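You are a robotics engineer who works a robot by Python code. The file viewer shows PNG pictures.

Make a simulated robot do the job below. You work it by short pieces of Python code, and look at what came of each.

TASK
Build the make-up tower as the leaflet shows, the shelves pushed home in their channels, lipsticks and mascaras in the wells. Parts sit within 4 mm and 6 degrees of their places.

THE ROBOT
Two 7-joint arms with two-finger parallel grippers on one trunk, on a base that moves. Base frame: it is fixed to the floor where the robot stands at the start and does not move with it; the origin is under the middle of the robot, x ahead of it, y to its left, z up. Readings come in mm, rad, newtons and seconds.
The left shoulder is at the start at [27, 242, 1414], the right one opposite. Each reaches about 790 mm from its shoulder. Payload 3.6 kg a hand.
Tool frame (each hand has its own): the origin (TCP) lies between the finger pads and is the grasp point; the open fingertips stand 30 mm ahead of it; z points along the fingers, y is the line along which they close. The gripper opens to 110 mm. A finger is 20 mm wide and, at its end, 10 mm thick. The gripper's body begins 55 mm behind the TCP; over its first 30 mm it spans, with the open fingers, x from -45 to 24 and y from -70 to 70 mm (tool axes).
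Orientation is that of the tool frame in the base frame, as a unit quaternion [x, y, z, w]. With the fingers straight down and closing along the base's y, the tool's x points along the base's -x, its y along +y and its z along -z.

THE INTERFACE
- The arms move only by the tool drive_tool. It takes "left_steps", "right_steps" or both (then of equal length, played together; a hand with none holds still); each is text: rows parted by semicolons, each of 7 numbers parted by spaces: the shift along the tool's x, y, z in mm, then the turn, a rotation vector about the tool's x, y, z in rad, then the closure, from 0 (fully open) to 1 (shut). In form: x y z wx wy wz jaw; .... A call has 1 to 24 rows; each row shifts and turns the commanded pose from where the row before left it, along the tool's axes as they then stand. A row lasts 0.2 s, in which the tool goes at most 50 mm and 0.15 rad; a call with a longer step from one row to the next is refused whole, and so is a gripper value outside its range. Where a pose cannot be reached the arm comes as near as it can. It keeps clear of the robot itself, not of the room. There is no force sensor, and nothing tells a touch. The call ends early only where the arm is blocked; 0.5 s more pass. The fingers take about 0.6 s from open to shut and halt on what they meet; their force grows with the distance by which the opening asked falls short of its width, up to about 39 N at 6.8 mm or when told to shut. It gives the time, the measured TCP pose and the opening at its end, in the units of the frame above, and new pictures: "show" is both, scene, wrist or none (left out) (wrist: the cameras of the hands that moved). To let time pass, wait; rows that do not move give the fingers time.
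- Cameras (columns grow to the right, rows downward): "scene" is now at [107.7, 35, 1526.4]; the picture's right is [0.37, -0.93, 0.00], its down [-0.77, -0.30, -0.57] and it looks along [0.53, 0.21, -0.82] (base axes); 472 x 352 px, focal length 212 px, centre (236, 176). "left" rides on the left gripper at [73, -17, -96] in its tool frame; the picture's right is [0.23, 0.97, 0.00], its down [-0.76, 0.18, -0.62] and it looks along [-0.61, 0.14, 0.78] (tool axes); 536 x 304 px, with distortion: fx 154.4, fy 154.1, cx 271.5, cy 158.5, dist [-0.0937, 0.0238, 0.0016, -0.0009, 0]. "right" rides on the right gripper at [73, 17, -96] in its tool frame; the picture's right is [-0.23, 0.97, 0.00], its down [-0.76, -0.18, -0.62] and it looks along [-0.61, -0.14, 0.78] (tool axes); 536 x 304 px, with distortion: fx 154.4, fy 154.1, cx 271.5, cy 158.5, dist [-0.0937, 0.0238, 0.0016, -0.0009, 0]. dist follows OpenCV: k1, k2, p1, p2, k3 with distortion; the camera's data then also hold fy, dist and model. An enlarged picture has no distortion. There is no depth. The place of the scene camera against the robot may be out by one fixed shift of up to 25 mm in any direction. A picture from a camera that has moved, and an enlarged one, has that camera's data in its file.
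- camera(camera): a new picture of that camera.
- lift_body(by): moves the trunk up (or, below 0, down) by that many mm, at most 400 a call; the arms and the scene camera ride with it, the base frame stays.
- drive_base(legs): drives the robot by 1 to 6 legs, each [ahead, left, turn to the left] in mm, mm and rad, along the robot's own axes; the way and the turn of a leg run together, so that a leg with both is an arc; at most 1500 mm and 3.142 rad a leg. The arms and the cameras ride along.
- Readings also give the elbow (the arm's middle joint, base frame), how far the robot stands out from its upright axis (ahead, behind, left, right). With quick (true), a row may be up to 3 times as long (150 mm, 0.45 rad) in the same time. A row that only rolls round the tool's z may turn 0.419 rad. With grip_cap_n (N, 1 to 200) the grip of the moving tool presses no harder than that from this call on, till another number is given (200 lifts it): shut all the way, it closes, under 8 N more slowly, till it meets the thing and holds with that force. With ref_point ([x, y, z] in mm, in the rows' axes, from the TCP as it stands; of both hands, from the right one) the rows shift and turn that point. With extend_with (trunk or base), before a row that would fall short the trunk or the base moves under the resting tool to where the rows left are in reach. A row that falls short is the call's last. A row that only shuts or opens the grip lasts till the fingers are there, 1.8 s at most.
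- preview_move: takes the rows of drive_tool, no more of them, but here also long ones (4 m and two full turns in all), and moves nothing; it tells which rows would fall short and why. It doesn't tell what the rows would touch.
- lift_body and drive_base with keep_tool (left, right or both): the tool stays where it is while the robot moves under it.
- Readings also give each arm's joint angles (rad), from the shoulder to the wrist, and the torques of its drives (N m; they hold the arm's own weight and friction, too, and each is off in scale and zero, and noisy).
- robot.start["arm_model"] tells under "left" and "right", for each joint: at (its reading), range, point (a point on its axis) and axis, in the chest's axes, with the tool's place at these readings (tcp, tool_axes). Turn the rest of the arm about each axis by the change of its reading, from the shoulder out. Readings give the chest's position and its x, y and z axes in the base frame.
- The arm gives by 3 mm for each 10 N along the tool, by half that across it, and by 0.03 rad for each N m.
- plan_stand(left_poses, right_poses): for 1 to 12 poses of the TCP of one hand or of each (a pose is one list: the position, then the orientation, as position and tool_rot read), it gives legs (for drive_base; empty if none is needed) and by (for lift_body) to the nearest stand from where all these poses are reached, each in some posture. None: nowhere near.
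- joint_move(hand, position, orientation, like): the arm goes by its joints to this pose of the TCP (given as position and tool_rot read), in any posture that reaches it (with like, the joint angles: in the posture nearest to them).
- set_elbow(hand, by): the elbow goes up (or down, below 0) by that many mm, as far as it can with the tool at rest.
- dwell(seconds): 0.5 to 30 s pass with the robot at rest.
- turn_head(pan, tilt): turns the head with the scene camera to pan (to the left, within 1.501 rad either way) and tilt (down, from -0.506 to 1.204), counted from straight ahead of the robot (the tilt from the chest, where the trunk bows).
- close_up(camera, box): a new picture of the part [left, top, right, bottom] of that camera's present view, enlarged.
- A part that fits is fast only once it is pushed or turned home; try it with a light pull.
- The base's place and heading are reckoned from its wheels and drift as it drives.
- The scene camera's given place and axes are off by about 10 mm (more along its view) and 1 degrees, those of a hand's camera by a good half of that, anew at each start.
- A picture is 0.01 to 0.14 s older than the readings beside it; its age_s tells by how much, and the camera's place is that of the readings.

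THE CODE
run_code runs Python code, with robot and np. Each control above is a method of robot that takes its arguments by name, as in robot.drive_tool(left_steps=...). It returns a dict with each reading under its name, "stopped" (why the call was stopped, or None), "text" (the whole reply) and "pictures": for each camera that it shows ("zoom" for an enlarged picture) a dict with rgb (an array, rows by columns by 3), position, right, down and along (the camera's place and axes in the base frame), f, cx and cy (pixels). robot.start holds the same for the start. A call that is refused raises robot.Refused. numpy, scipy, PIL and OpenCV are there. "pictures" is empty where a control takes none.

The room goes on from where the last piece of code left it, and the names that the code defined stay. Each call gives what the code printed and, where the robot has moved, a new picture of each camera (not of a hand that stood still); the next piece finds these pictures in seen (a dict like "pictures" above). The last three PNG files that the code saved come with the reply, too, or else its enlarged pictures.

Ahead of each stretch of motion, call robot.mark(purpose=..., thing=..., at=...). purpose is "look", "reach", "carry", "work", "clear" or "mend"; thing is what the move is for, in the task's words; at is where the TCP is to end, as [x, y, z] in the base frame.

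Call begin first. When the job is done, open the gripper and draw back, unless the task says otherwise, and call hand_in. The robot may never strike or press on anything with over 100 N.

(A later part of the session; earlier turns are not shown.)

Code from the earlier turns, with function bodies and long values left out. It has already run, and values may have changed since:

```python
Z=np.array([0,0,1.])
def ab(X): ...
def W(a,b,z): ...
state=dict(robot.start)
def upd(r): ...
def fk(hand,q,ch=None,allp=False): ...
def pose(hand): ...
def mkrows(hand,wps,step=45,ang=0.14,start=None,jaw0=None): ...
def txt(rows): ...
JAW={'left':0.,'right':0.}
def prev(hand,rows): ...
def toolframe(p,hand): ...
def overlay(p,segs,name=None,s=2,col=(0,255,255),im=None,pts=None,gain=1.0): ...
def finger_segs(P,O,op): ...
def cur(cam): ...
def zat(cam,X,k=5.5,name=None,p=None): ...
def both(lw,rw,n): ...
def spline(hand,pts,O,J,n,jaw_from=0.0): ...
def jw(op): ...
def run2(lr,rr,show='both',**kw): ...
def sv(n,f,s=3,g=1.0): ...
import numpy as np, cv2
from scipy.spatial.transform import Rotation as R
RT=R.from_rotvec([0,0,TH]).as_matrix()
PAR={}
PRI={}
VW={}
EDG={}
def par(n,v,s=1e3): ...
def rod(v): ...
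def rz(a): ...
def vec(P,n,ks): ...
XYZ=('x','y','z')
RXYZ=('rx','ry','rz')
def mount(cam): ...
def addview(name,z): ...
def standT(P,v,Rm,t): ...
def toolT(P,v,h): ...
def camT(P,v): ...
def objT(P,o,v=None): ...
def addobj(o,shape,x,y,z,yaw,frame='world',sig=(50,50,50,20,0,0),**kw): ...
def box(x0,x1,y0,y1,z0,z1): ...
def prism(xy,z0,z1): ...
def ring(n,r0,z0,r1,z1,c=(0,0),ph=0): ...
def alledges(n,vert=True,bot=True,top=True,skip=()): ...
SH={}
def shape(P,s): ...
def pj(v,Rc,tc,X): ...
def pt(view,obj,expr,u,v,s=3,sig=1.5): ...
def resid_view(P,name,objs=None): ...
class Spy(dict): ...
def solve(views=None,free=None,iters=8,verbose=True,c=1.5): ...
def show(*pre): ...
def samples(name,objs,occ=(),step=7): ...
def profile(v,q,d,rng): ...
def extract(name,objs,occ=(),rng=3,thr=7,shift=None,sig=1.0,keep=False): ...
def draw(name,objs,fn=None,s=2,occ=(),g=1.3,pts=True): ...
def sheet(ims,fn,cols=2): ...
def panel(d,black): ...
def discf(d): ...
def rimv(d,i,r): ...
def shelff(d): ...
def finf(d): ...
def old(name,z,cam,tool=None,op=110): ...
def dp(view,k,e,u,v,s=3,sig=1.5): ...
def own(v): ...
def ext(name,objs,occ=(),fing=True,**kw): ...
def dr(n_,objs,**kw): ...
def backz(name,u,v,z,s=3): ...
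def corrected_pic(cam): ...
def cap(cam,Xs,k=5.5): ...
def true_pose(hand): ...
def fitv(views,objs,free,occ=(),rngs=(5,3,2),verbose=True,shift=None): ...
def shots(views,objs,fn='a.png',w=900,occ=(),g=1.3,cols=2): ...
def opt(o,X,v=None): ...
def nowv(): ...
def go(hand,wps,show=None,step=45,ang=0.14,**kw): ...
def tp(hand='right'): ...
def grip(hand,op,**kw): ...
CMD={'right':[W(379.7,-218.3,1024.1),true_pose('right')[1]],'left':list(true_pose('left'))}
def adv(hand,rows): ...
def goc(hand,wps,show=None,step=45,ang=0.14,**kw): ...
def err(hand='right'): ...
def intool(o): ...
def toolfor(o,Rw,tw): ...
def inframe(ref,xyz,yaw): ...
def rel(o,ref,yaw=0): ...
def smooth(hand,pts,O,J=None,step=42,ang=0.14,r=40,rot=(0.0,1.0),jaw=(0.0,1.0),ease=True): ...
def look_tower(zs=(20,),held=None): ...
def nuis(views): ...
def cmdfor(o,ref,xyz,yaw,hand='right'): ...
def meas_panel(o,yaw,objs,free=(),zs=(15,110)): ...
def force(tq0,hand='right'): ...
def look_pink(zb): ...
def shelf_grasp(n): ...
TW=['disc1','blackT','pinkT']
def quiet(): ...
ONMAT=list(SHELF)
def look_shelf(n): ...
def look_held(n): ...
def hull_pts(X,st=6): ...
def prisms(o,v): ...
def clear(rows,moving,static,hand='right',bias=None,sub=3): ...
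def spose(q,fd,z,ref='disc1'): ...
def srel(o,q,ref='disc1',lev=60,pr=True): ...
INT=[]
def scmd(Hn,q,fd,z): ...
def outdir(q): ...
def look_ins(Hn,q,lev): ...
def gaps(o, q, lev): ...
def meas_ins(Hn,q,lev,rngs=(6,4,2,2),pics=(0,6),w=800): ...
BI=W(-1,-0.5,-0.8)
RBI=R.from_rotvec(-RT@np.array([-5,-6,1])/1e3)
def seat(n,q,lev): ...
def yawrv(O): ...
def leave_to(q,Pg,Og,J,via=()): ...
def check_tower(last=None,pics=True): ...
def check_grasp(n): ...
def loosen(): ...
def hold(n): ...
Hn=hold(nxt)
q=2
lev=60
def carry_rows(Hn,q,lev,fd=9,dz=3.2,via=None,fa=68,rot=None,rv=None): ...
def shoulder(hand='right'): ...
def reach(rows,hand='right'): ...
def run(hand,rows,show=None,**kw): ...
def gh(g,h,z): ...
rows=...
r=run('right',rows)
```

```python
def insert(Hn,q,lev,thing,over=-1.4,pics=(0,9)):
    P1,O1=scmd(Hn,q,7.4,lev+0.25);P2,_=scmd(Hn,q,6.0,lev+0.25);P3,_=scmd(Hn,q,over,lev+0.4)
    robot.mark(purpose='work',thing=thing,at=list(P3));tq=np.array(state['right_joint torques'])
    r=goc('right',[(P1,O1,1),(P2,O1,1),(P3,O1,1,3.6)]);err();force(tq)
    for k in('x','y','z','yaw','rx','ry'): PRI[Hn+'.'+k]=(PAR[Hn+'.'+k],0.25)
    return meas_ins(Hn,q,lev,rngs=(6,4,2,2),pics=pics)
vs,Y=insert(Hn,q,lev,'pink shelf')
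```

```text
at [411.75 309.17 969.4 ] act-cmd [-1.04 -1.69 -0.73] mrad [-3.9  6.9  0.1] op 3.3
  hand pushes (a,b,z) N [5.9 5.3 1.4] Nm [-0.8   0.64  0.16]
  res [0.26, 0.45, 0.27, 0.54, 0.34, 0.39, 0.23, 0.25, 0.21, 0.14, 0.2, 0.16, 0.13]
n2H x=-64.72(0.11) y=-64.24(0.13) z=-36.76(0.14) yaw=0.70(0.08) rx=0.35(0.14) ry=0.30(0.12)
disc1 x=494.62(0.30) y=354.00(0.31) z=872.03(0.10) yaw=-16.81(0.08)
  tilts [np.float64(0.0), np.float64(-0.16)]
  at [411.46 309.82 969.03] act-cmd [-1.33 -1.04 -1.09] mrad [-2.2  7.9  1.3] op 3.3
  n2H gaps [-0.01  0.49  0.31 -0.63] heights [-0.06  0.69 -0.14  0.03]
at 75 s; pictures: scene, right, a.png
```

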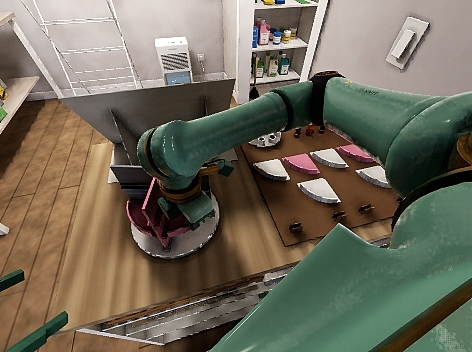

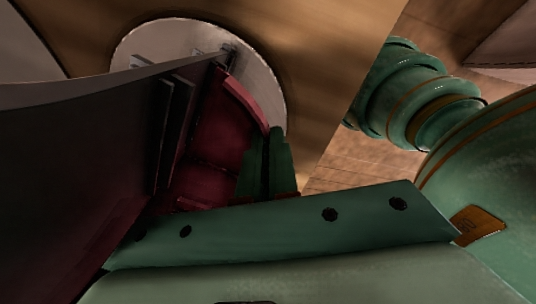

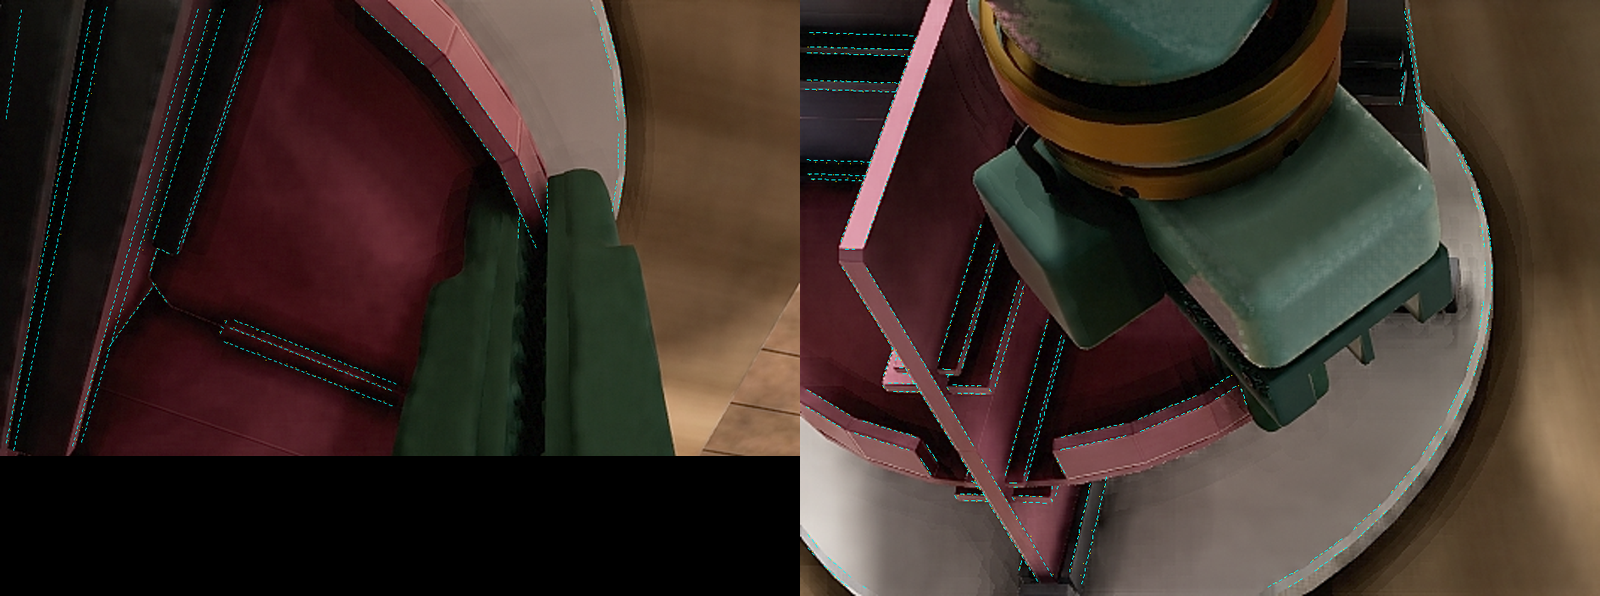

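```python
def leave_to(q,Pg,Og,J,via=(),rot=None,h=1112):
    p=CMD['right'][0];d=outdir(q)
    if q in(0,1,2): pts=[p+Z*24,np.r_[(p+d*8)[:2],h],*via,Pg+Z*95+W(0,20,0),Pg+Z*30,Pg];rr=[10,22]+[70]*len(via)+[50,15];rot=rot or (0.3,0.85)
    else: pts=[p+Z*24,p+d*45+Z*42,*via,Pg+Z*75,Pg+Z*30,Pg];rr=[10,30]+[60]*len(via)+[40,15];rot=rot or (0.22,0.85)
    return smooth('right',pts,Og,J,r=rr,rot=rot)
RBM=R.from_rotvec(-RT@np.array([-3,-7,1])/1e3);BM=W(0,-0.2,-0.4)
def release_and_fetch(cur_,q,lev,nxt,thing,via=(),rot=None,go=True):
    if cur_+'T' not in INT: seat(cur_,q,lev)
    Pg,Og=shelf_grasp(nxt);j=JAW['right'];JAW['right']=jw(18)
    rows=leave_to(q,Pg-BM,RBM*Og,jw(22),via=via,rot=rot);JAW['right']=j
    t=prev('right',rows);print(len(rows),t);d=reach(rows)
    op=state['right_opening'];state['right_opening']=20;c=clear(rows,['rfA','rfB','rbody'],TW+INT+ONMAT,bias=BI);state['right_opening']=op
    if not(go and t.startswith('every') and d.min()>252 and d.max()<592 and min(x[2:-2].min() for x in c.values())>=12): print('NOT RUN');quiet();return
    robot.mark(purpose='clear',thing=thing[0],at=list(CMD['right'][0]+Z*24));grip('right',18)
    robot.mark(purpose='reach',thing=thing[1],at=list(Pg));run('right',rows)
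    vt=check_tower(cur_+'T');vs,d=check_grasp(nxt);shots([vt[-2],vs[0]],TW+INT+ONMAT,w=700)
nxt='f1';release_and_fetch('n2',2,60,nxt,('pink shelf','pink shelf'),via=[W(480,170,1112)])
```

```text
18 every row is in reach
  wrist dist [336, 328, 321, 319, 311, 306, 305, 308, 313, 321, 331, 345, 363, 382, 401, 417, 429, 436]
  clear rfA [10, 16, 25, 30, 25, 29, 29, 38, 62, 90, 116, 132, 114, 95, 69, 33, 7, 2]
  clear rfB [6, 16, 39, 44, 40, 30, 30, 45, 76, 98, 104, 119, 114, 95, 69, 33, 9, 9]
  clear rbody [5, 5, 35, 75, 106, 114, 113, 107, 97, 81, 86, 109, 118, 132, 154, 118, 88, 71]
disc1 x=494.65(0.34) y=354.19(0.36) z=872.01(0.10) yaw=-16.55(0.10)
  n0T gaps [0.59 0.58 0.23 0.03] heights [0.3  0.58 0.24 0.18]
  n2T gaps [0.43 0.35 0.81 1.1 ] heights [0.21 0.64 0.18 0.55]
  at [562.58 -41.64 894.73] act-cmd [-0.67 -1.78 -0.5 ] mrad [-2.2 -2.1  5.3] op 21.5
  res [0.16, 0.24, 0.16, 0.16, 0.1] off in tool axes [ 1.59 -0.63  0.1 ] mrad [-4.1  2.9 -4.3]
at 81 s; pictures: scene, right, a.png
```

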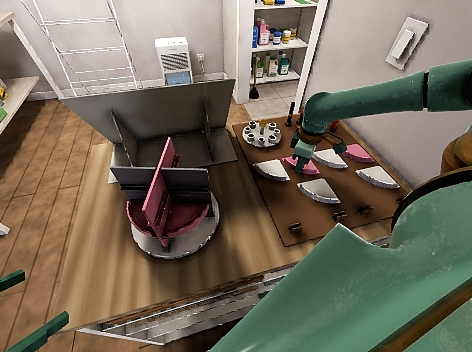

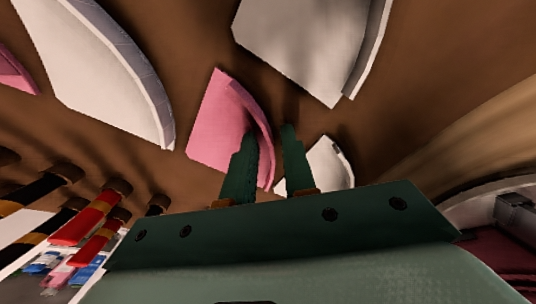

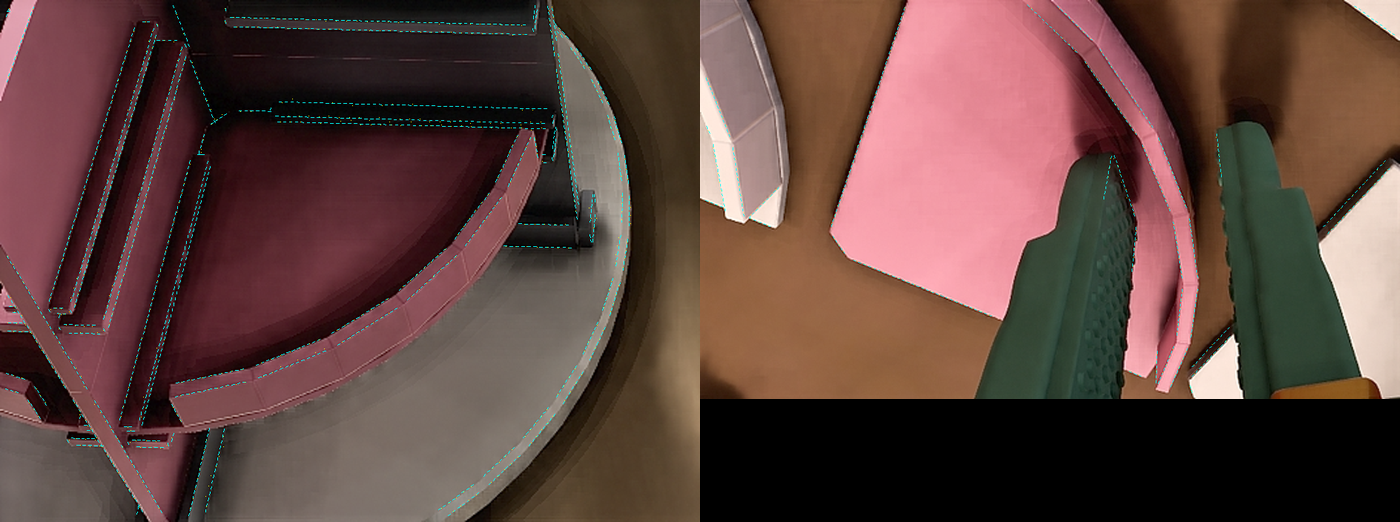

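```python
def env(d):
    def az(poly,b0,b1): a=prism(poly,b0,b1);return a[:,[0,2,1]]
    return [(az([(866,852),(858,852),(704,1116),(710,1120)],133,567),alledges(4)),(az([(684,852),(858,852),(746,1056)],226,232),alledges(3)),(az([(684,852),(858,852),(746,1056)],468,474),alledges(3)),(box(672,864,133,567,850,855),alledges(4))]
SH['env']=(env,'F');addobj('stand','env',0,0,0,0,sig=(0,)*6)
SH['env2']=(lambda d:[(ring(12,74,858,74,895,c=(774,22)),alledges(12)),(ring(8,14,895,14,940,c=(774,22)),alledges(8)),(box(728,835,-290,-95,858,975),alledges(4)),(box(290,900,-380,-358,800,1500),[])],'F');addobj('rest','env2',0,0,0,0,sig=(0,)*6)
ENV=['stand','rest','lfA','lfB','lbody']
def take(n):
    Pg,Og=shelf_grasp(n);p,o=true_pose('right');d=Pg-p;d[2]=0;Hn=hold(n);rows=[]
    if np.linalg.norm(d)>1.0:
        rows=mkrows('right',[(CMD['right'][0]+d,None,jw(14))],start=tuple(CMD['right']))
        for k in'xy': par(Hn+'.'+k,-64.6,.6)
    run('right',rows+[np.r_[np.zeros(6),1.0]]);print('  grip',state['right_opening']);return Hn
def carry_rows(Hn,q,lev,fd=9.5,dz=3.3,via=None,fa=45,rot=None,over=None):
    Pb,Ob=toolfor(Hn,*spose(q,fd,lev+dz));Ob=RBI*Ob;p=CMD['right'][0]
    if (q in(0,1)) if over is None else over:
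        Pa,_=toolfor(Hn,*spose(q,20 if lev<100 else 16,lev+14));top=np.r_[Pa[:2],1116]
        pts=[p+Z*45]+via+[top-BI,Pa-BI,Pb-BI];rr=[25]+[80]*(len(pts)-4)+[22,12];rot=rot or (0.08,0.62)
    else:
        Pa,_=toolfor(Hn,*spose(q,fa,lev+14));Pc,_=toolfor(Hn,*spose(q,18,lev+7))
        pts=[p+Z*55]+(via or [])+[Pa-BI,Pc-BI,Pb-BI];rr=[25]+[60]*(len(pts)-4)+[25,8];rot=rot or (0.1,0.7)
    rv=(CMD['right'][1].inv()*Ob).as_rotvec()
    rows=smooth('right',pts,rv,r=rr,rot=rot,ang=0.148);t=prev('right',rows)
    print(len(rows),t);d=reach(rows);c=clear(rows,[Hn,'rbody'],TW+INT+ONMAT+ENV,bias=BI)
    return rows,Pb,t.startswith('every') and d.min()>252 and d.max()<592,c
vv=cap('scene',[W(740,350,950)],2.2);shots(vv,['stand','rest'],w=900)
Hn=take(nxt);q=0;lev=60
rows,Pb,ok,c=carry_rows(Hn,q,lev,via=[W(560,130,1118)])
```

```text
grip 2.9
22 every row is in reach
  wrist dist [429, 416, 404, 395, 387, 382, 379, 379, 382, 389, 399, 411, 426, 442, 461, 487, 515, 538, 538, 541, 543, 533]
  clear f1H [10, 14, 39, 62, 67, 88, 88, 84, 79, 72, 56, 32, 31, 32, 29, 28, 28, 17, 19, 9, 13, 3]
  clear rbody [75, 84, 101, 90, 85, 74, 76, 72, 72, 71, 65, 58, 55, 51, 50, 50, 50, 34, 29, 20, 18, 13]
at 82 s; pictures: scene, right, a.png
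```

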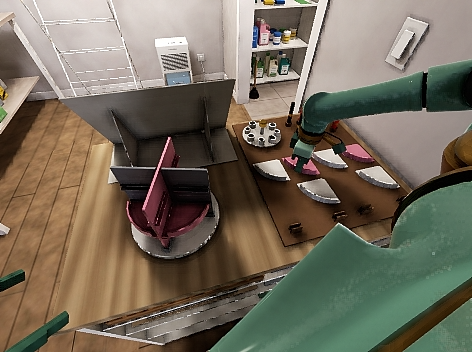

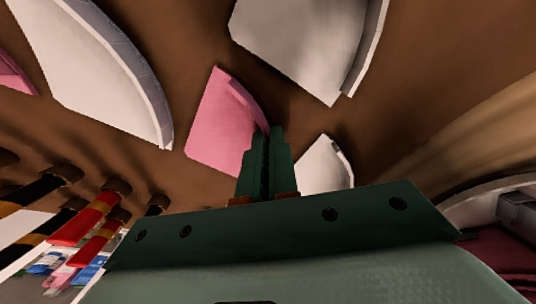

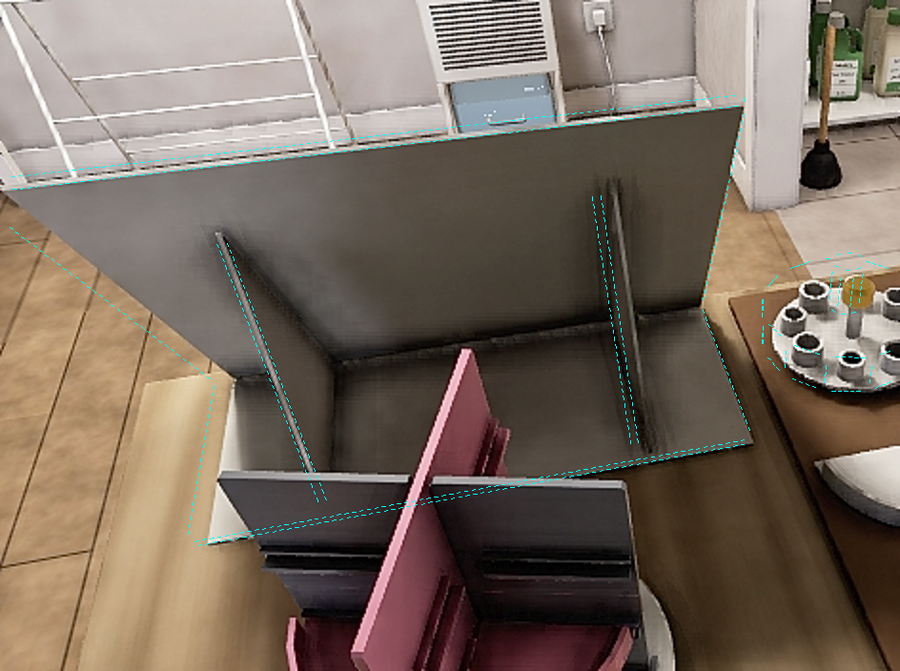

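```python
robot.mark(purpose='carry',thing='pink shelf',at=list(Pb))
r=run('right',rows);err();print(ab(state['right_elbow']));vs,Y=meas_ins(Hn,q,lev,pics=(0,6),w=700)
```

```text
at [591.31 405.16 971.9 ] act-cmd [ 0.36 -1.04 -0.5 ] mrad [-0.1  2.1 -4.7] op 2.9
[ 486.391  140.707 1225.5  ]
  res [0.24, 0.23, 0.2, 0.38, 0.28, 0.37, 0.2, 0.21, 0.21, 0.12, 0.11, 0.1, 0.1]
f1H x=-64.89(0.06) y=-64.15(0.12) z=-36.06(0.10) yaw=-0.84(0.06) rx=0.02(0.10) ry=-0.04(0.11)
disc1 x=494.70(0.30) y=354.28(0.29) z=872.03(0.10) yaw=-16.67(0.08)
  tilts [np.float64(-0.02), np.float64(-0.03)]
  at [590.72 404.2  970.67] act-cmd [-0.23 -1.99 -1.73] mrad [ 0.3  1.3 -1.1] op 2.9
  f1H gaps [ 8.67  7.75  9.82 10.89] heights [3.06 2.36 3.14 3.49]
at 86 s; pictures: scene, right, a.png
```

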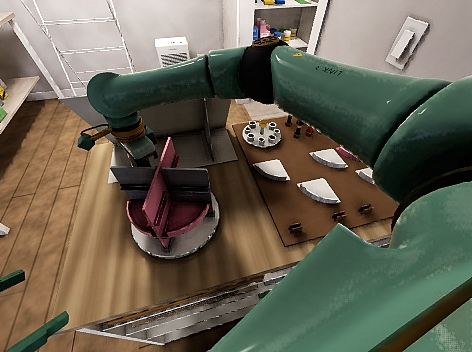

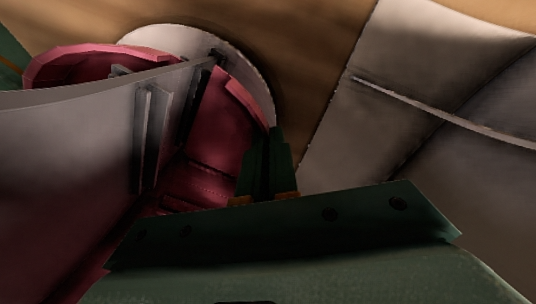

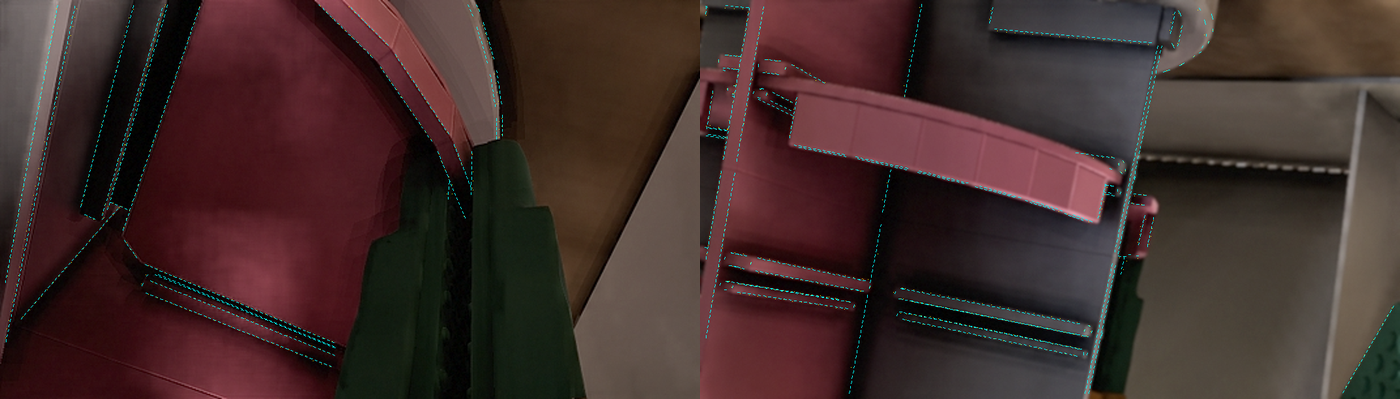

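```python
vs,Y=insert(Hn,q,lev,'pink shelf',pics=(0,6))
```

```text
at [577.42 400.08 970.2 ] act-cmd [ 1.17 -0.95  0.04] mrad [-4.   1.4 -0.5] op 2.9
  hand pushes (a,b,z) N [-6.6 -3.8 -0.4] Nm [ 0.77 -0.84 -0.16]
  res [0.17, 0.43, 0.2, 0.49, 0.18, 0.59, 0.23, 0.24, 0.21, 0.13, 0.11, 0.12, 0.14]
f1H x=-64.80(0.15) y=-64.20(0.17) z=-36.14(0.17) yaw=-0.73(0.09) rx=0.09(0.15) ry=0.02(0.19)
disc1 x=494.36(0.30) y=354.19(0.29) z=872.03(0.10) yaw=-16.57(0.08)
  tilts [np.float64(0.12), np.float64(-0.28)]
  at [577.13 399.95 968.67] act-cmd [ 0.88 -1.08 -1.48] mrad [-3.2 -3.9  0.7] op 2.9
  f1H gaps [ 0.04  0.54 -0.34 -0.47] heights [0.65 1.15 0.7  0.74]
at 88 s; pictures: scene, right, a.png
```

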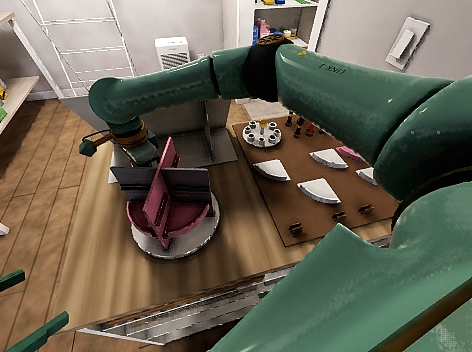

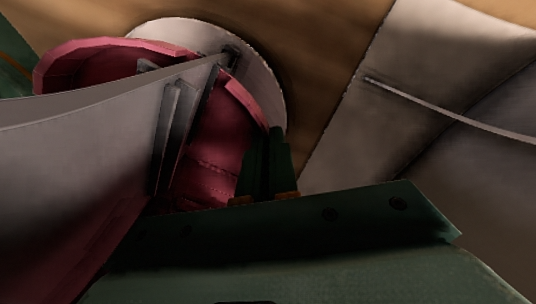

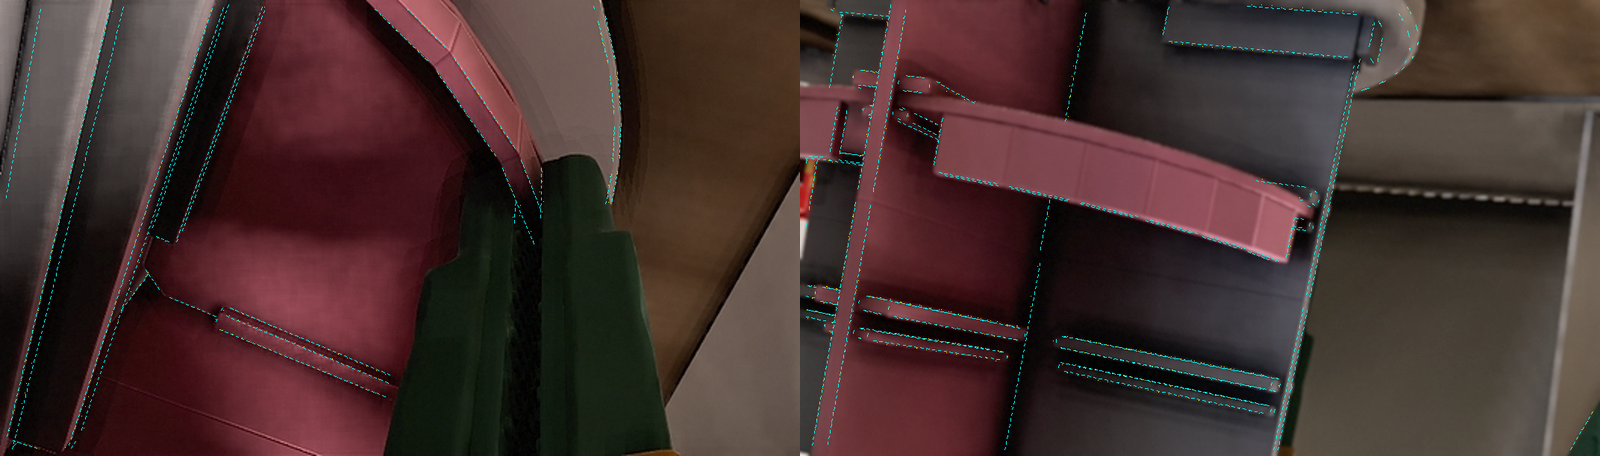

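```python
def release_and_fetch(cur_,q,lev,nxt,thing,via=(),rot=None,go=True):
    if cur_+'T' not in INT: seat(cur_,q,lev)
    Pg,Og=shelf_grasp(nxt);j=JAW['right'];JAW['right']=jw(18)
    rows=leave_to(q,Pg-BM,RBM*Og,jw(22),via=via,rot=rot);JAW['right']=j
    t=prev('right',rows);print(len(rows),t);d=reach(rows)
    op=state['right_opening'];state['right_opening']=20;c=clear(rows,['rfA','rfB','rbody'],TW+INT+ONMAT+ENV,bias=BI);state['right_opening']=op
    if not(go and t.startswith('every') and d.min()>252 and d.max()<592 and min(x[2:-2].min() for x in c.values())>=12): print('NOT RUN');quiet();return False
    robot.mark(purpose='clear',thing=thing[0],at=list(CMD['right'][0]+Z*24));grip('right',18)
    robot.mark(purpose='reach',thing=thing[1],at=list(Pg));run('right',rows)
    vt=check_tower(cur_+'T');vs,d=check_grasp(nxt);shots([vt[0],vs[0]],TW+INT+ONMAT,w=600);return True
nxt='f3';release_and_fetch('f1',0,60,nxt,('pink shelf','pink shelf'),via=[W(565,200,1112)],rot=(0.2,0.85))
```

```text
23 every row is in reach
  wrist dist [514, 511, 511, 512, 488, 462, 439, 418, 401, 389, 382, 379, 381, 387, 398, 412, 429, 450, 473, 498, 516, 528, 534]
  clear rfA [10, 17, 26, 30, 26, 30, 30, 47, 80, 89, 100, 101, 106, 113, 121, 112, 104, 101, 91, 70, 34, 7, 2]
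  clear rfB [6, 17, 38, 46, 30, 30, 30, 30, 55, 87, 91, 94, 103, 111, 120, 121, 114, 103, 91, 70, 34, 9, 9]
  clear rbody [3, 3, 38, 44, 45, 50, 50, 55, 62, 67, 71, 69, 70, 82, 95, 112, 101, 90, 78, 53, 36, 31, 31]
disc1 x=494.55(0.38) y=354.25(0.38) z=872.01(0.10) yaw=-16.55(0.13)
  n0T gaps [0.75 0.58 0.44 0.07] heights [0.27 0.5  0.24 0.34]
  n2T gaps [0.59 0.3  0.58 1.41] heights [0.09 0.26 0.13 0.45]
  f1T gaps [0.65 0.92 0.7  0.97] heights [0.15 0.12 0.14 0.03]
  at [ 562.73 -252.45  894.85] act-cmd [-1.8  -2.76 -0.39] mrad [-0.6  1.  -2.7] op 21.0
  res [0.22, 0.31, 0.19, 0.2, 0.08] off in tool axes [ 3.09 -0.52 -0.01] mrad [-7.3  3.9  3.7]
at 93 s; pictures: scene, right, a.png
```

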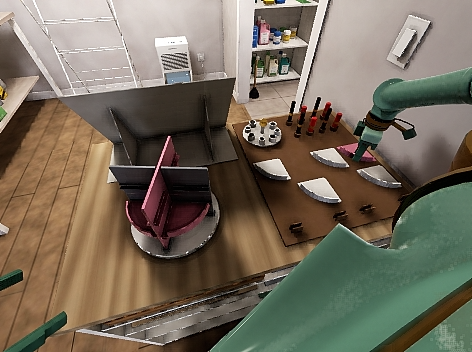

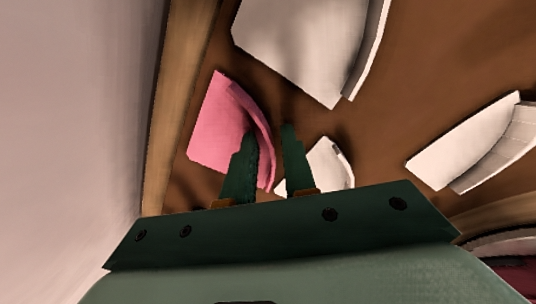

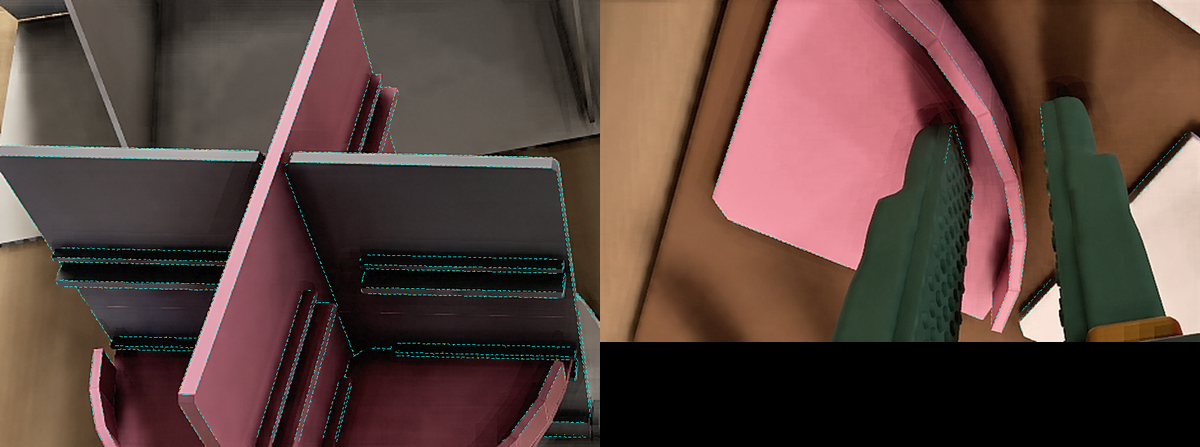

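```python
Hn=take(nxt);q=3;lev=60
rows,Pb,ok,c=carry_rows(Hn,q,lev,via=[W(560,-120,960)],rot=(0.16,0.8));quiet()
```

```text
grip 3.4
26 every row is in reach
  wrist dist [526, 513, 487, 475, 464, 454, 444, 436, 428, 420, 414, 409, 404, 400, 397, 395, 394, 393, 394, 395, 397, 400, 406, 416, 416, 416]
  clear f3H [9, 25, 33, 39, 40, 42, 43, 44, 46, 47, 48, 49, 50, 52, 54, 55, 48, 51, 58, 60, 61, 54, 45, 31, 11, 4]
  clear rbody [33, 36, 52, 75, 76, 79, 89, 104, 98, 87, 81, 81, 72, 73, 76, 76, 71, 69, 41, 34, 28, 20, 18, 19, 22, 13]
at 94 s; pictures: scene, right, q.png
```

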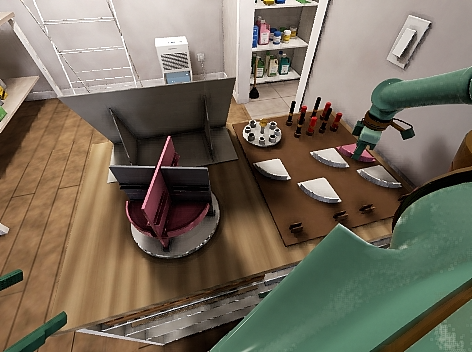

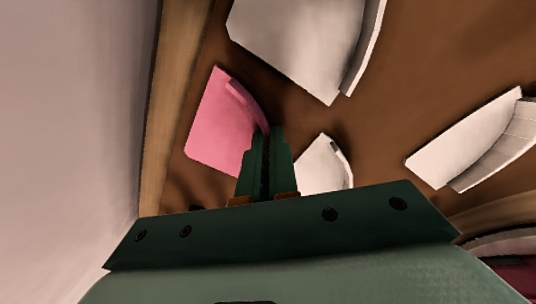

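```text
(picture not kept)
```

```python
BI=W(-0.2,-1.6,-1.2);RBI=R.from_rotvec(-RT@np.array([-2,-1,0])/1e3)
rows,Pb,ok,c=carry_rows(Hn,q,lev,via=[W(560,-120,960)],rot=(0.09,0.85))
if ok and len(rows)<=24 and min(x[2:-2].min() for x in c.values())>=15:
    robot.mark(purpose='carry',thing='pink shelf',at=list(Pb))
    r=run('right',rows);err();vs,Y=meas_ins(Hn,q,lev,pics=(0,9),w=700)
else: quiet()
```

```text
24 every row is in reach
  wrist dist [525, 512, 497, 483, 470, 457, 445, 434, 425, 417, 410, 404, 399, 396, 393, 392, 393, 394, 397, 401, 406, 415, 415, 415]
  clear f3H [9, 25, 33, 38, 39, 41, 42, 44, 46, 47, 49, 50, 52, 54, 53, 49, 56, 60, 61, 53, 45, 32, 12, 4]
  clear rbody [32, 34, 42, 54, 70, 84, 100, 96, 86, 80, 79, 72, 73, 76, 76, 70, 52, 33, 29, 21, 19, 19, 22, 13]
  at [544.37 260.9  973.5 ] act-cmd [-1.86  0.36  0.59] mrad [ 0.6 -1.1 -2.1] op 3.4
  res [0.23, 0.26, 0.2, 0.15, 0.29, 0.23, 0.2, 0.2, 0.18, 0.11, 0.11, 0.11, 0.11]
f3H x=-64.96(0.06) y=-64.32(0.15) z=-36.42(0.12) yaw=-0.80(0.06) rx=-0.24(0.13) ry=-0.04(0.11)
disc1 x=494.57(0.29) y=354.13(0.29) z=872.00(0.10) yaw=-16.51(0.08)
  tilts [np.float64(0.03), np.float64(0.03)]
  at [544.35 260.04 972.75] act-cmd [-1.88 -0.5  -0.16] mrad [ 3.9  0.8 -4.4] op 3.4
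  f3H gaps [7.47 5.79 8.05 9.14] heights [5.21 4.81 4.78 4.32]
at 99 s; pictures: scene, right, a.png
```

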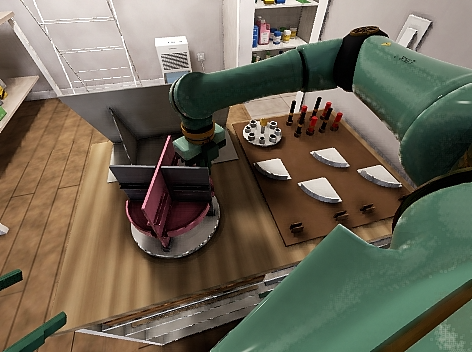

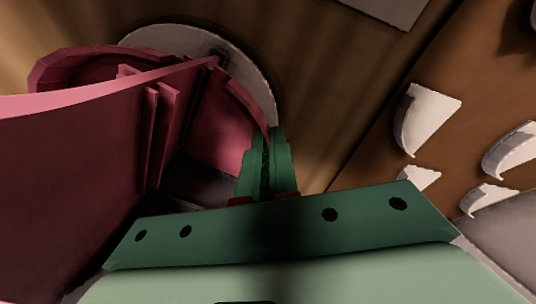

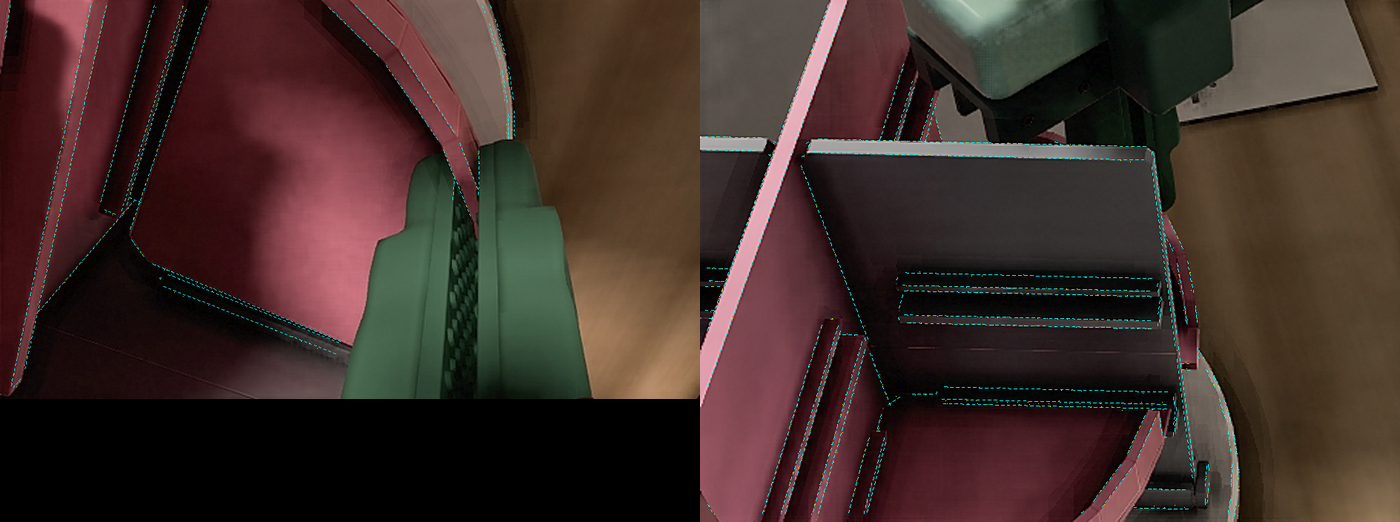

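```python
vs,Y=insert(Hn,q,lev,'pink shelf',pics=(0,9))
```

```text
at [540.99 271.43 968.3 ] act-cmd [-0.39 -1.91 -0.91] mrad [ 3.   0.9 -0.5] op 3.4
  hand pushes (a,b,z) N [ 0.6  4.7 -2. ] Nm [-0.48  0.33  0.01]
  res [0.4, 0.32, 0.29, 0.28, 0.51, 0.31, 0.24, 0.21, 0.19, 0.11, 0.11, 0.11, 0.12]
f3H x=-64.87(0.12) y=-64.35(0.16) z=-36.41(0.20) yaw=-0.76(0.08) rx=-0.33(0.17) ry=-0.06(0.19)
disc1 x=494.94(0.29) y=353.77(0.29) z=872.05(0.10) yaw=-16.68(0.07)
  tilts [np.float64(0.12), np.float64(-0.05)]
  at [539.43 271.55 966.62] act-cmd [-1.94 -1.79 -2.58] mrad [-1.6  1.6  3.3] op 3.4
  f3H gaps [-1.92 -1.33 -0.03 -1.13] heights [-1.83 -1.15 -2.83 -3.12]
at 100 s; pictures: scene, right, a.png
```

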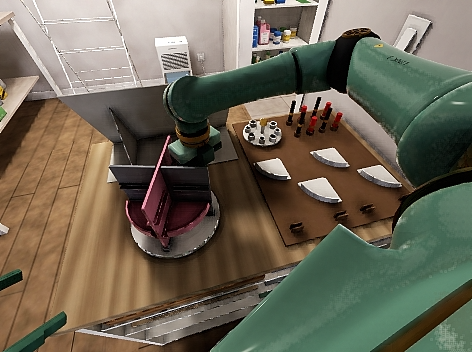

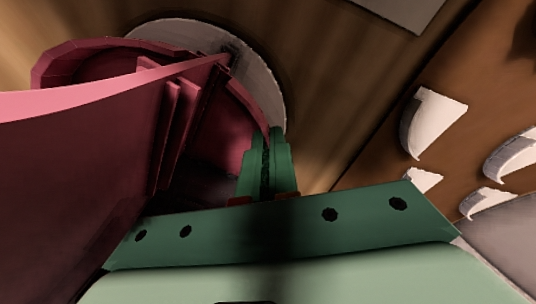

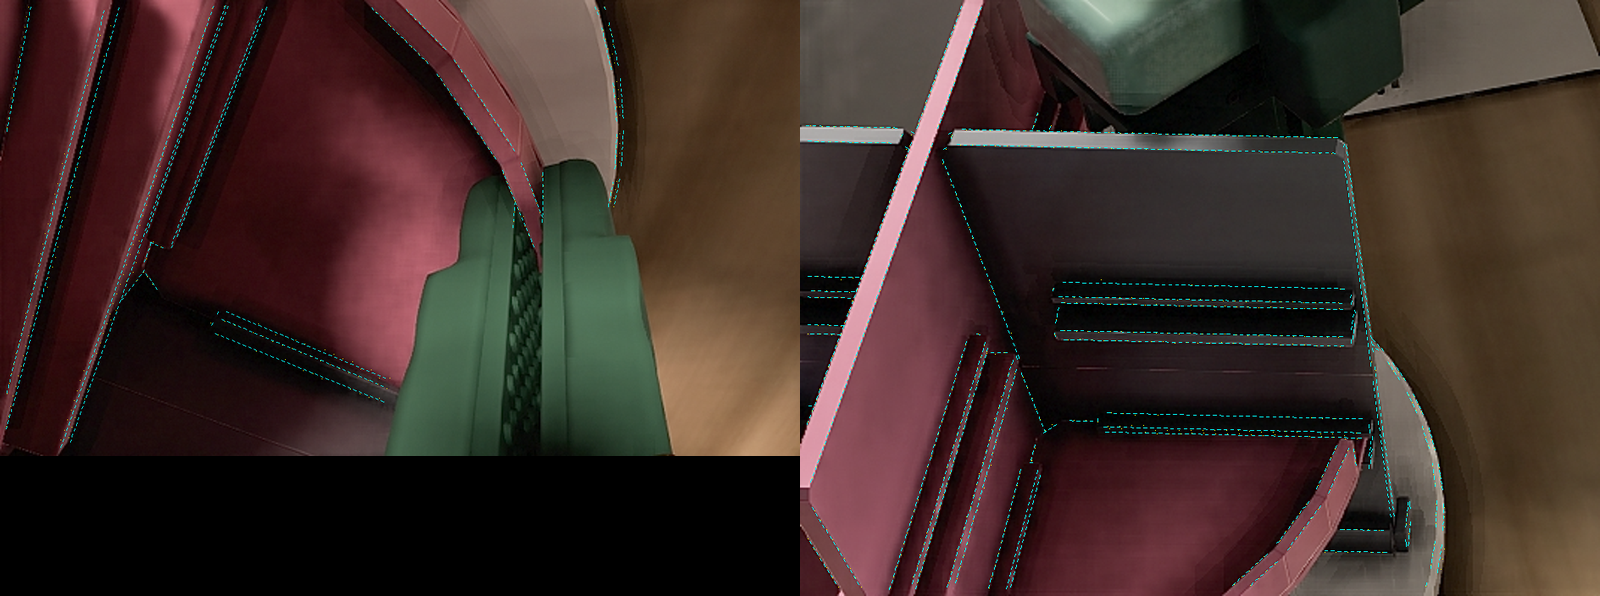

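```python
def reset_n(vs,off=(0,0,0)):
    key=VW[vs[0]]['T']['right']
    for k in XYZ+RXYZ: PAR[key+'.'+k]=0
    for k,o in zip(XYZ,off): PAR[key+'.'+k]=o
def score(vs): return sum(float(np.sum(1/(1+(resid_view(PAR,n_)/0.5)**2))) for n_ in vs if EDG.get(n_))
def refit(vs,objs,free,offs):
    best=None;P0=dict(PAR)
    for off in offs:
        PAR.update(P0);reset_n(vs,off);fitv(vs,objs,free,rngs=(5,3,2,2),verbose=False);sc=score(vs);print('  ',off,round(sc),ab(true_pose('right')[0]).round(2))
        if best is None or sc>best[0]: best=(sc,dict(PAR))
    PAR.update(best[1]);fitv(vs,objs,free,rngs=(2,),verbose=False)
PAR['disc1.x']=494.5;PAR['disc1.y']=354.1;PAR['disc1.yaw']=-16.55
refit(vs,TW+INT+[Hn],[Hn]+TW,[(0,0,0),(0,-1,1),(1,0,1),(0,-1.5,0)]);show(*TW);err();gaps(Hn,q,lev);shots([vs[0],vs[2]],TW+INT+[Hn],w=800,g=1.8)
```

```text
(0, 0, 0) 4099 [540.14 271.12 967.6 ]
   (0, -1, 1) 4281 [540.56 270.78 969.62]
   (1, 0, 1) 4100 [540.49 271.19 968.69]
   (0, -1.5, 0) 3901 [540.1  270.63 968.22]
disc1 x=494.41(0.29) y=354.46(0.29) z=871.94(0.10) yaw=-16.48(0.07)
blackT x=0.00(0.13) y=-0.20(0.12) z=-0.53(0.09) yaw=90.26(0.07) rx=0.06(0.06) ry=-0.14(0.05)
pinkT x=0.28(0.11) y=-0.26(0.08) z=-0.07(0.10) yaw=179.88(0.05) rx=0.12(0.04) ry=0.12(0.05)
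  at [540.56 270.78 969.61] act-cmd [-0.82 -2.56  0.41] mrad [ 5.9  1.4 -1.4] op 3.4
  f3H gaps [ 0.07 -0.01  0.53  0.11] heights [1.87 1.95 1.26 0.82]
at 100 s; pictures: a.png
```

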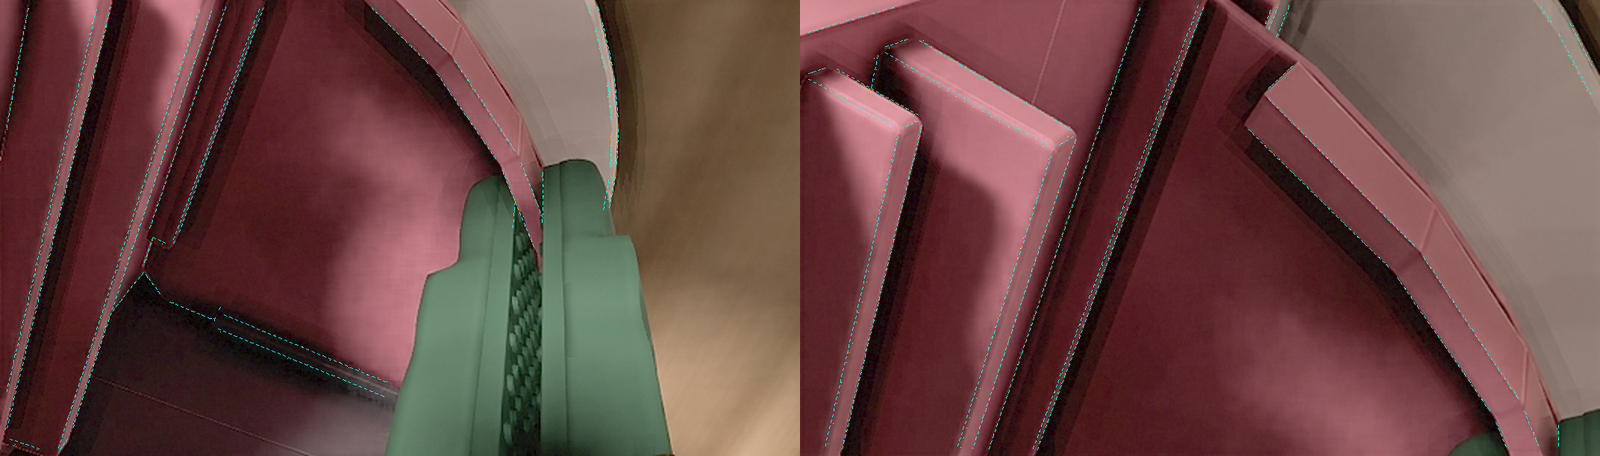

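```python
def leave_to(q,Pg,Og,J,via=(),rot=None,h=1112):
    p=CMD['right'][0];d=outdir(q)
    if q in(0,1,2): pts=[p+Z*24,np.r_[(p+d*8)[:2],h],*via,Pg+Z*95+W(0,20,0),Pg+Z*30,Pg];rr=[10,22]+[70]*len(via)+[50,15];rot=rot or (0.3,0.85)
    else: pts=[p+Z*24,p+d*45+Z*42,*via,Pg+Z*75+W(0,30,0),Pg+Z*30,Pg];rr=[10,30]+[60]*len(via)+[40,15];rot=rot or (0.22,0.85)
    return smooth('right',pts,Og,J,r=rr,rot=rot,ang=0.149)
BM=W(-1,-1.5,-0.4);RBM=R.from_rotvec(-RT@np.array([-2,-3,1])/1e3)
nxt='n3';release_and_fetch('f3',3,60,nxt,('pink shelf','white shelf'),rot=(0.11,0.9))
```

```text
24 every row is in reach
  wrist dist [413, 410, 401, 389, 377, 367, 358, 351, 345, 341, 339, 338, 340, 343, 348, 355, 364, 374, 385, 398, 413, 432, 450, 457]
  clear rfA [7, 11, 23, 33, 46, 63, 76, 90, 87, 85, 83, 81, 78, 76, 74, 72, 70, 68, 65, 62, 54, 34, 8, 2]
  clear rfB [8, 16, 38, 56, 72, 88, 92, 90, 87, 85, 83, 81, 78, 76, 74, 72, 70, 68, 66, 63, 54, 34, 8, 8]
  clear rbody [4, 10, 23, 29, 33, 41, 46, 54, 75, 98, 109, 112, 118, 130, 140, 153, 131, 109, 88, 70, 55, 42, 30, 30]
disc1 x=494.67(0.38) y=354.25(0.38) z=872.01(0.10) yaw=-16.54(0.12)
  n0T gaps [0.52 0.59 0.44 0.45] heights [0.47 0.8  0.2  0.18]
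  n2T gaps [0.64 0.05 0.43 0.94] heights [0.12 0.3  0.29 0.42]
  f1T gaps [0.32 0.08 0.78 0.93] heights [0.17 0.14 0.37 0.35]
  f3T gaps [0.69 0.53 0.68 0.92] heights [0.37 0.39 0.17 0.14]
  at [ 448.34 -251.27  894.03] act-cmd [-2.19 -2.17 -1.21] mrad [-1.6  4.3 -1.2] op 21.2
  res [0.06, 0.14, 0.1, 0.23, 0.34] off in tool axes [1.31 0.37 0.81] mrad [-5.5  4.8  2.2]
at 106 s; pictures: scene, right, a.png
```

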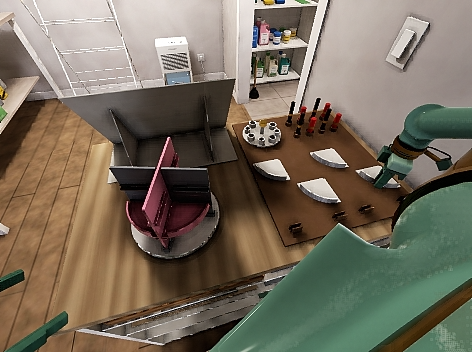

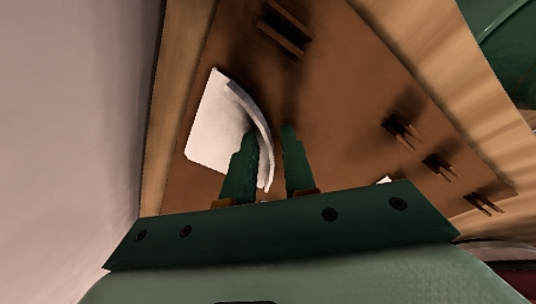

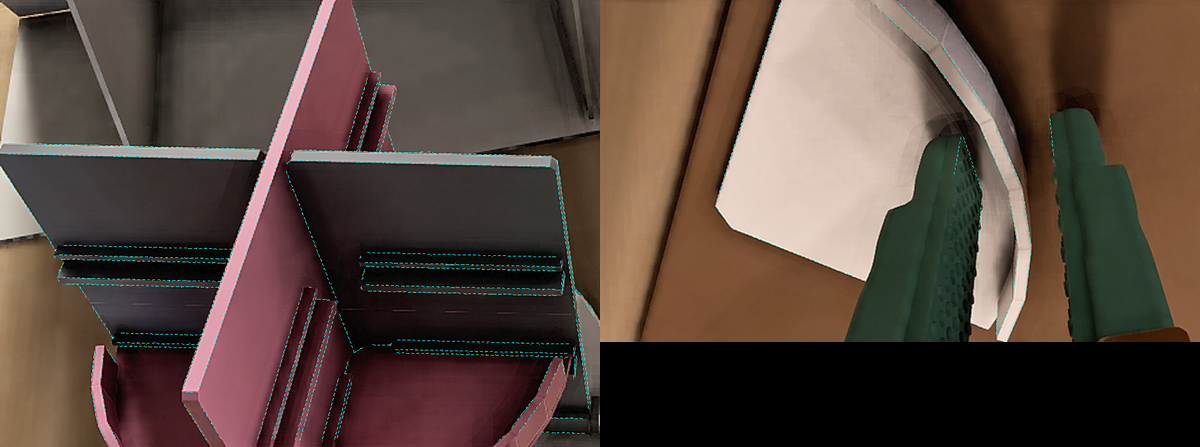

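```python
def carry_meas(Hn,q,lev,thing,**kw):
    rows,Pb,ok,c=carry_rows(Hn,q,lev,**kw)
    if ok and len(rows)<=24 and min(x[2:-3].min() for x in c.values())>=10:
        robot.mark(purpose='carry',thing=thing,at=list(Pb))
        run('right',rows);err();return meas_ins(Hn,q,lev,pics=(0,9 if q in(2,3) else 6),w=600)
    print('NOT RUN');quiet();return None,None
Hn=take(nxt);q=2;lev=120;BI=W(-1.2,-0.6,-1.0)
vs,Y=carry_meas(Hn,q,lev,'white shelf',via=[W(480,90,1118)],over=True,fd=10,rot=(0.2,0.8))
```

```text
grip 3.3
19 every row is in reach
  wrist dist [452, 434, 405, 378, 353, 332, 315, 303, 296, 293, 289, 285, 281, 283, 290, 302, 304, 306, 315]
  clear n3H [19, 20, 37, 57, 76, 95, 114, 133, 127, 101, 75, 40, 29, 30, 29, 27, 13, 12, 4]
  clear rbody [32, 36, 55, 91, 126, 149, 156, 145, 128, 128, 112, 114, 119, 120, 119, 118, 82, 50, 34]
  at [ 399.2  302.9 1029.8] act-cmd [-0.73 -0.14 -2.09] mrad [-6.2  0.3  4.1] op 3.3
  res [0.2, 0.23, 0.13, 0.24, 0.2, 0.18, 0.23, 0.23, 0.19, 0.09, 0.12, 0.09, 0.09]
n3H x=-64.88(0.06) y=-64.21(0.11) z=-36.98(0.10) yaw=-0.71(0.06) rx=-0.13(0.10) ry=-0.09(0.09)
disc1 x=494.58(0.30) y=354.32(0.30) z=871.97(0.10) yaw=-16.46(0.08)
  tilts [np.float64(0.14), np.float64(-0.04)]
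  at [ 399.02  302.95 1030.52] act-cmd [-0.91 -0.08 -1.37] mrad [-6.8  0.4  2.5] op 3.3
  n3H gaps [ 9.54  8.57  9.64 10.55] heights [1.32 1.16 1.6  2.19]
at 111 s; pictures: scene, right, a.png
```

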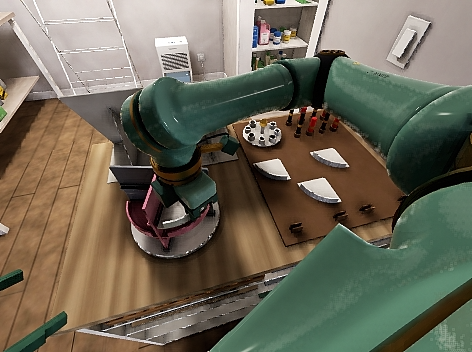

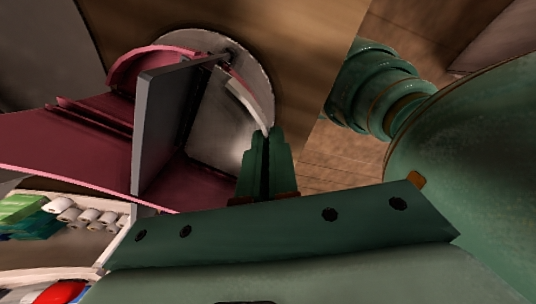

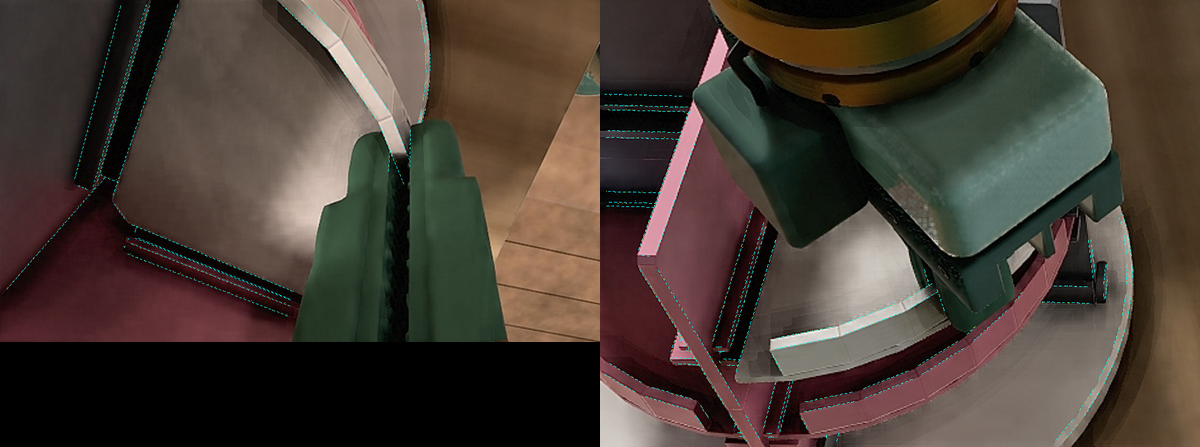

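```python
vs,Y=insert(Hn,q,lev,'white shelf',over=-1.1,pics=(0,9))
```

```text
at [ 412.45  309.08 1029.3 ] act-cmd [-1.4  -0.3  -1.47] mrad [-7.   0.8 -0. ] op 3.3
  hand pushes (a,b,z) N [3.4 1.7 2. ] Nm [-0.16  0.26  0.09]
  res [0.13, 0.61, 0.15, 0.63, 0.19, 0.13, 0.24, 0.23, 0.24, 0.11, 0.14, 0.13, 0.12]
n3H x=-64.75(0.09) y=-64.28(0.11) z=-37.04(0.11) yaw=-0.60(0.07) rx=-0.16(0.11) ry=-0.28(0.11)
disc1 x=495.08(0.29) y=354.46(0.30) z=871.99(0.10) yaw=-16.47(0.07)
  tilts [np.float64(0.63), np.float64(-0.07)]
  at [ 412.    308.43 1029.32] act-cmd [-1.84 -0.96 -1.45] mrad [-4.2 -0.9 -2. ] op 3.3
  n3H gaps [0.13 0.03 0.09 0.15] heights [0.6  0.92 0.59 0.49]
at 112 s; pictures: scene, right, a.png
```

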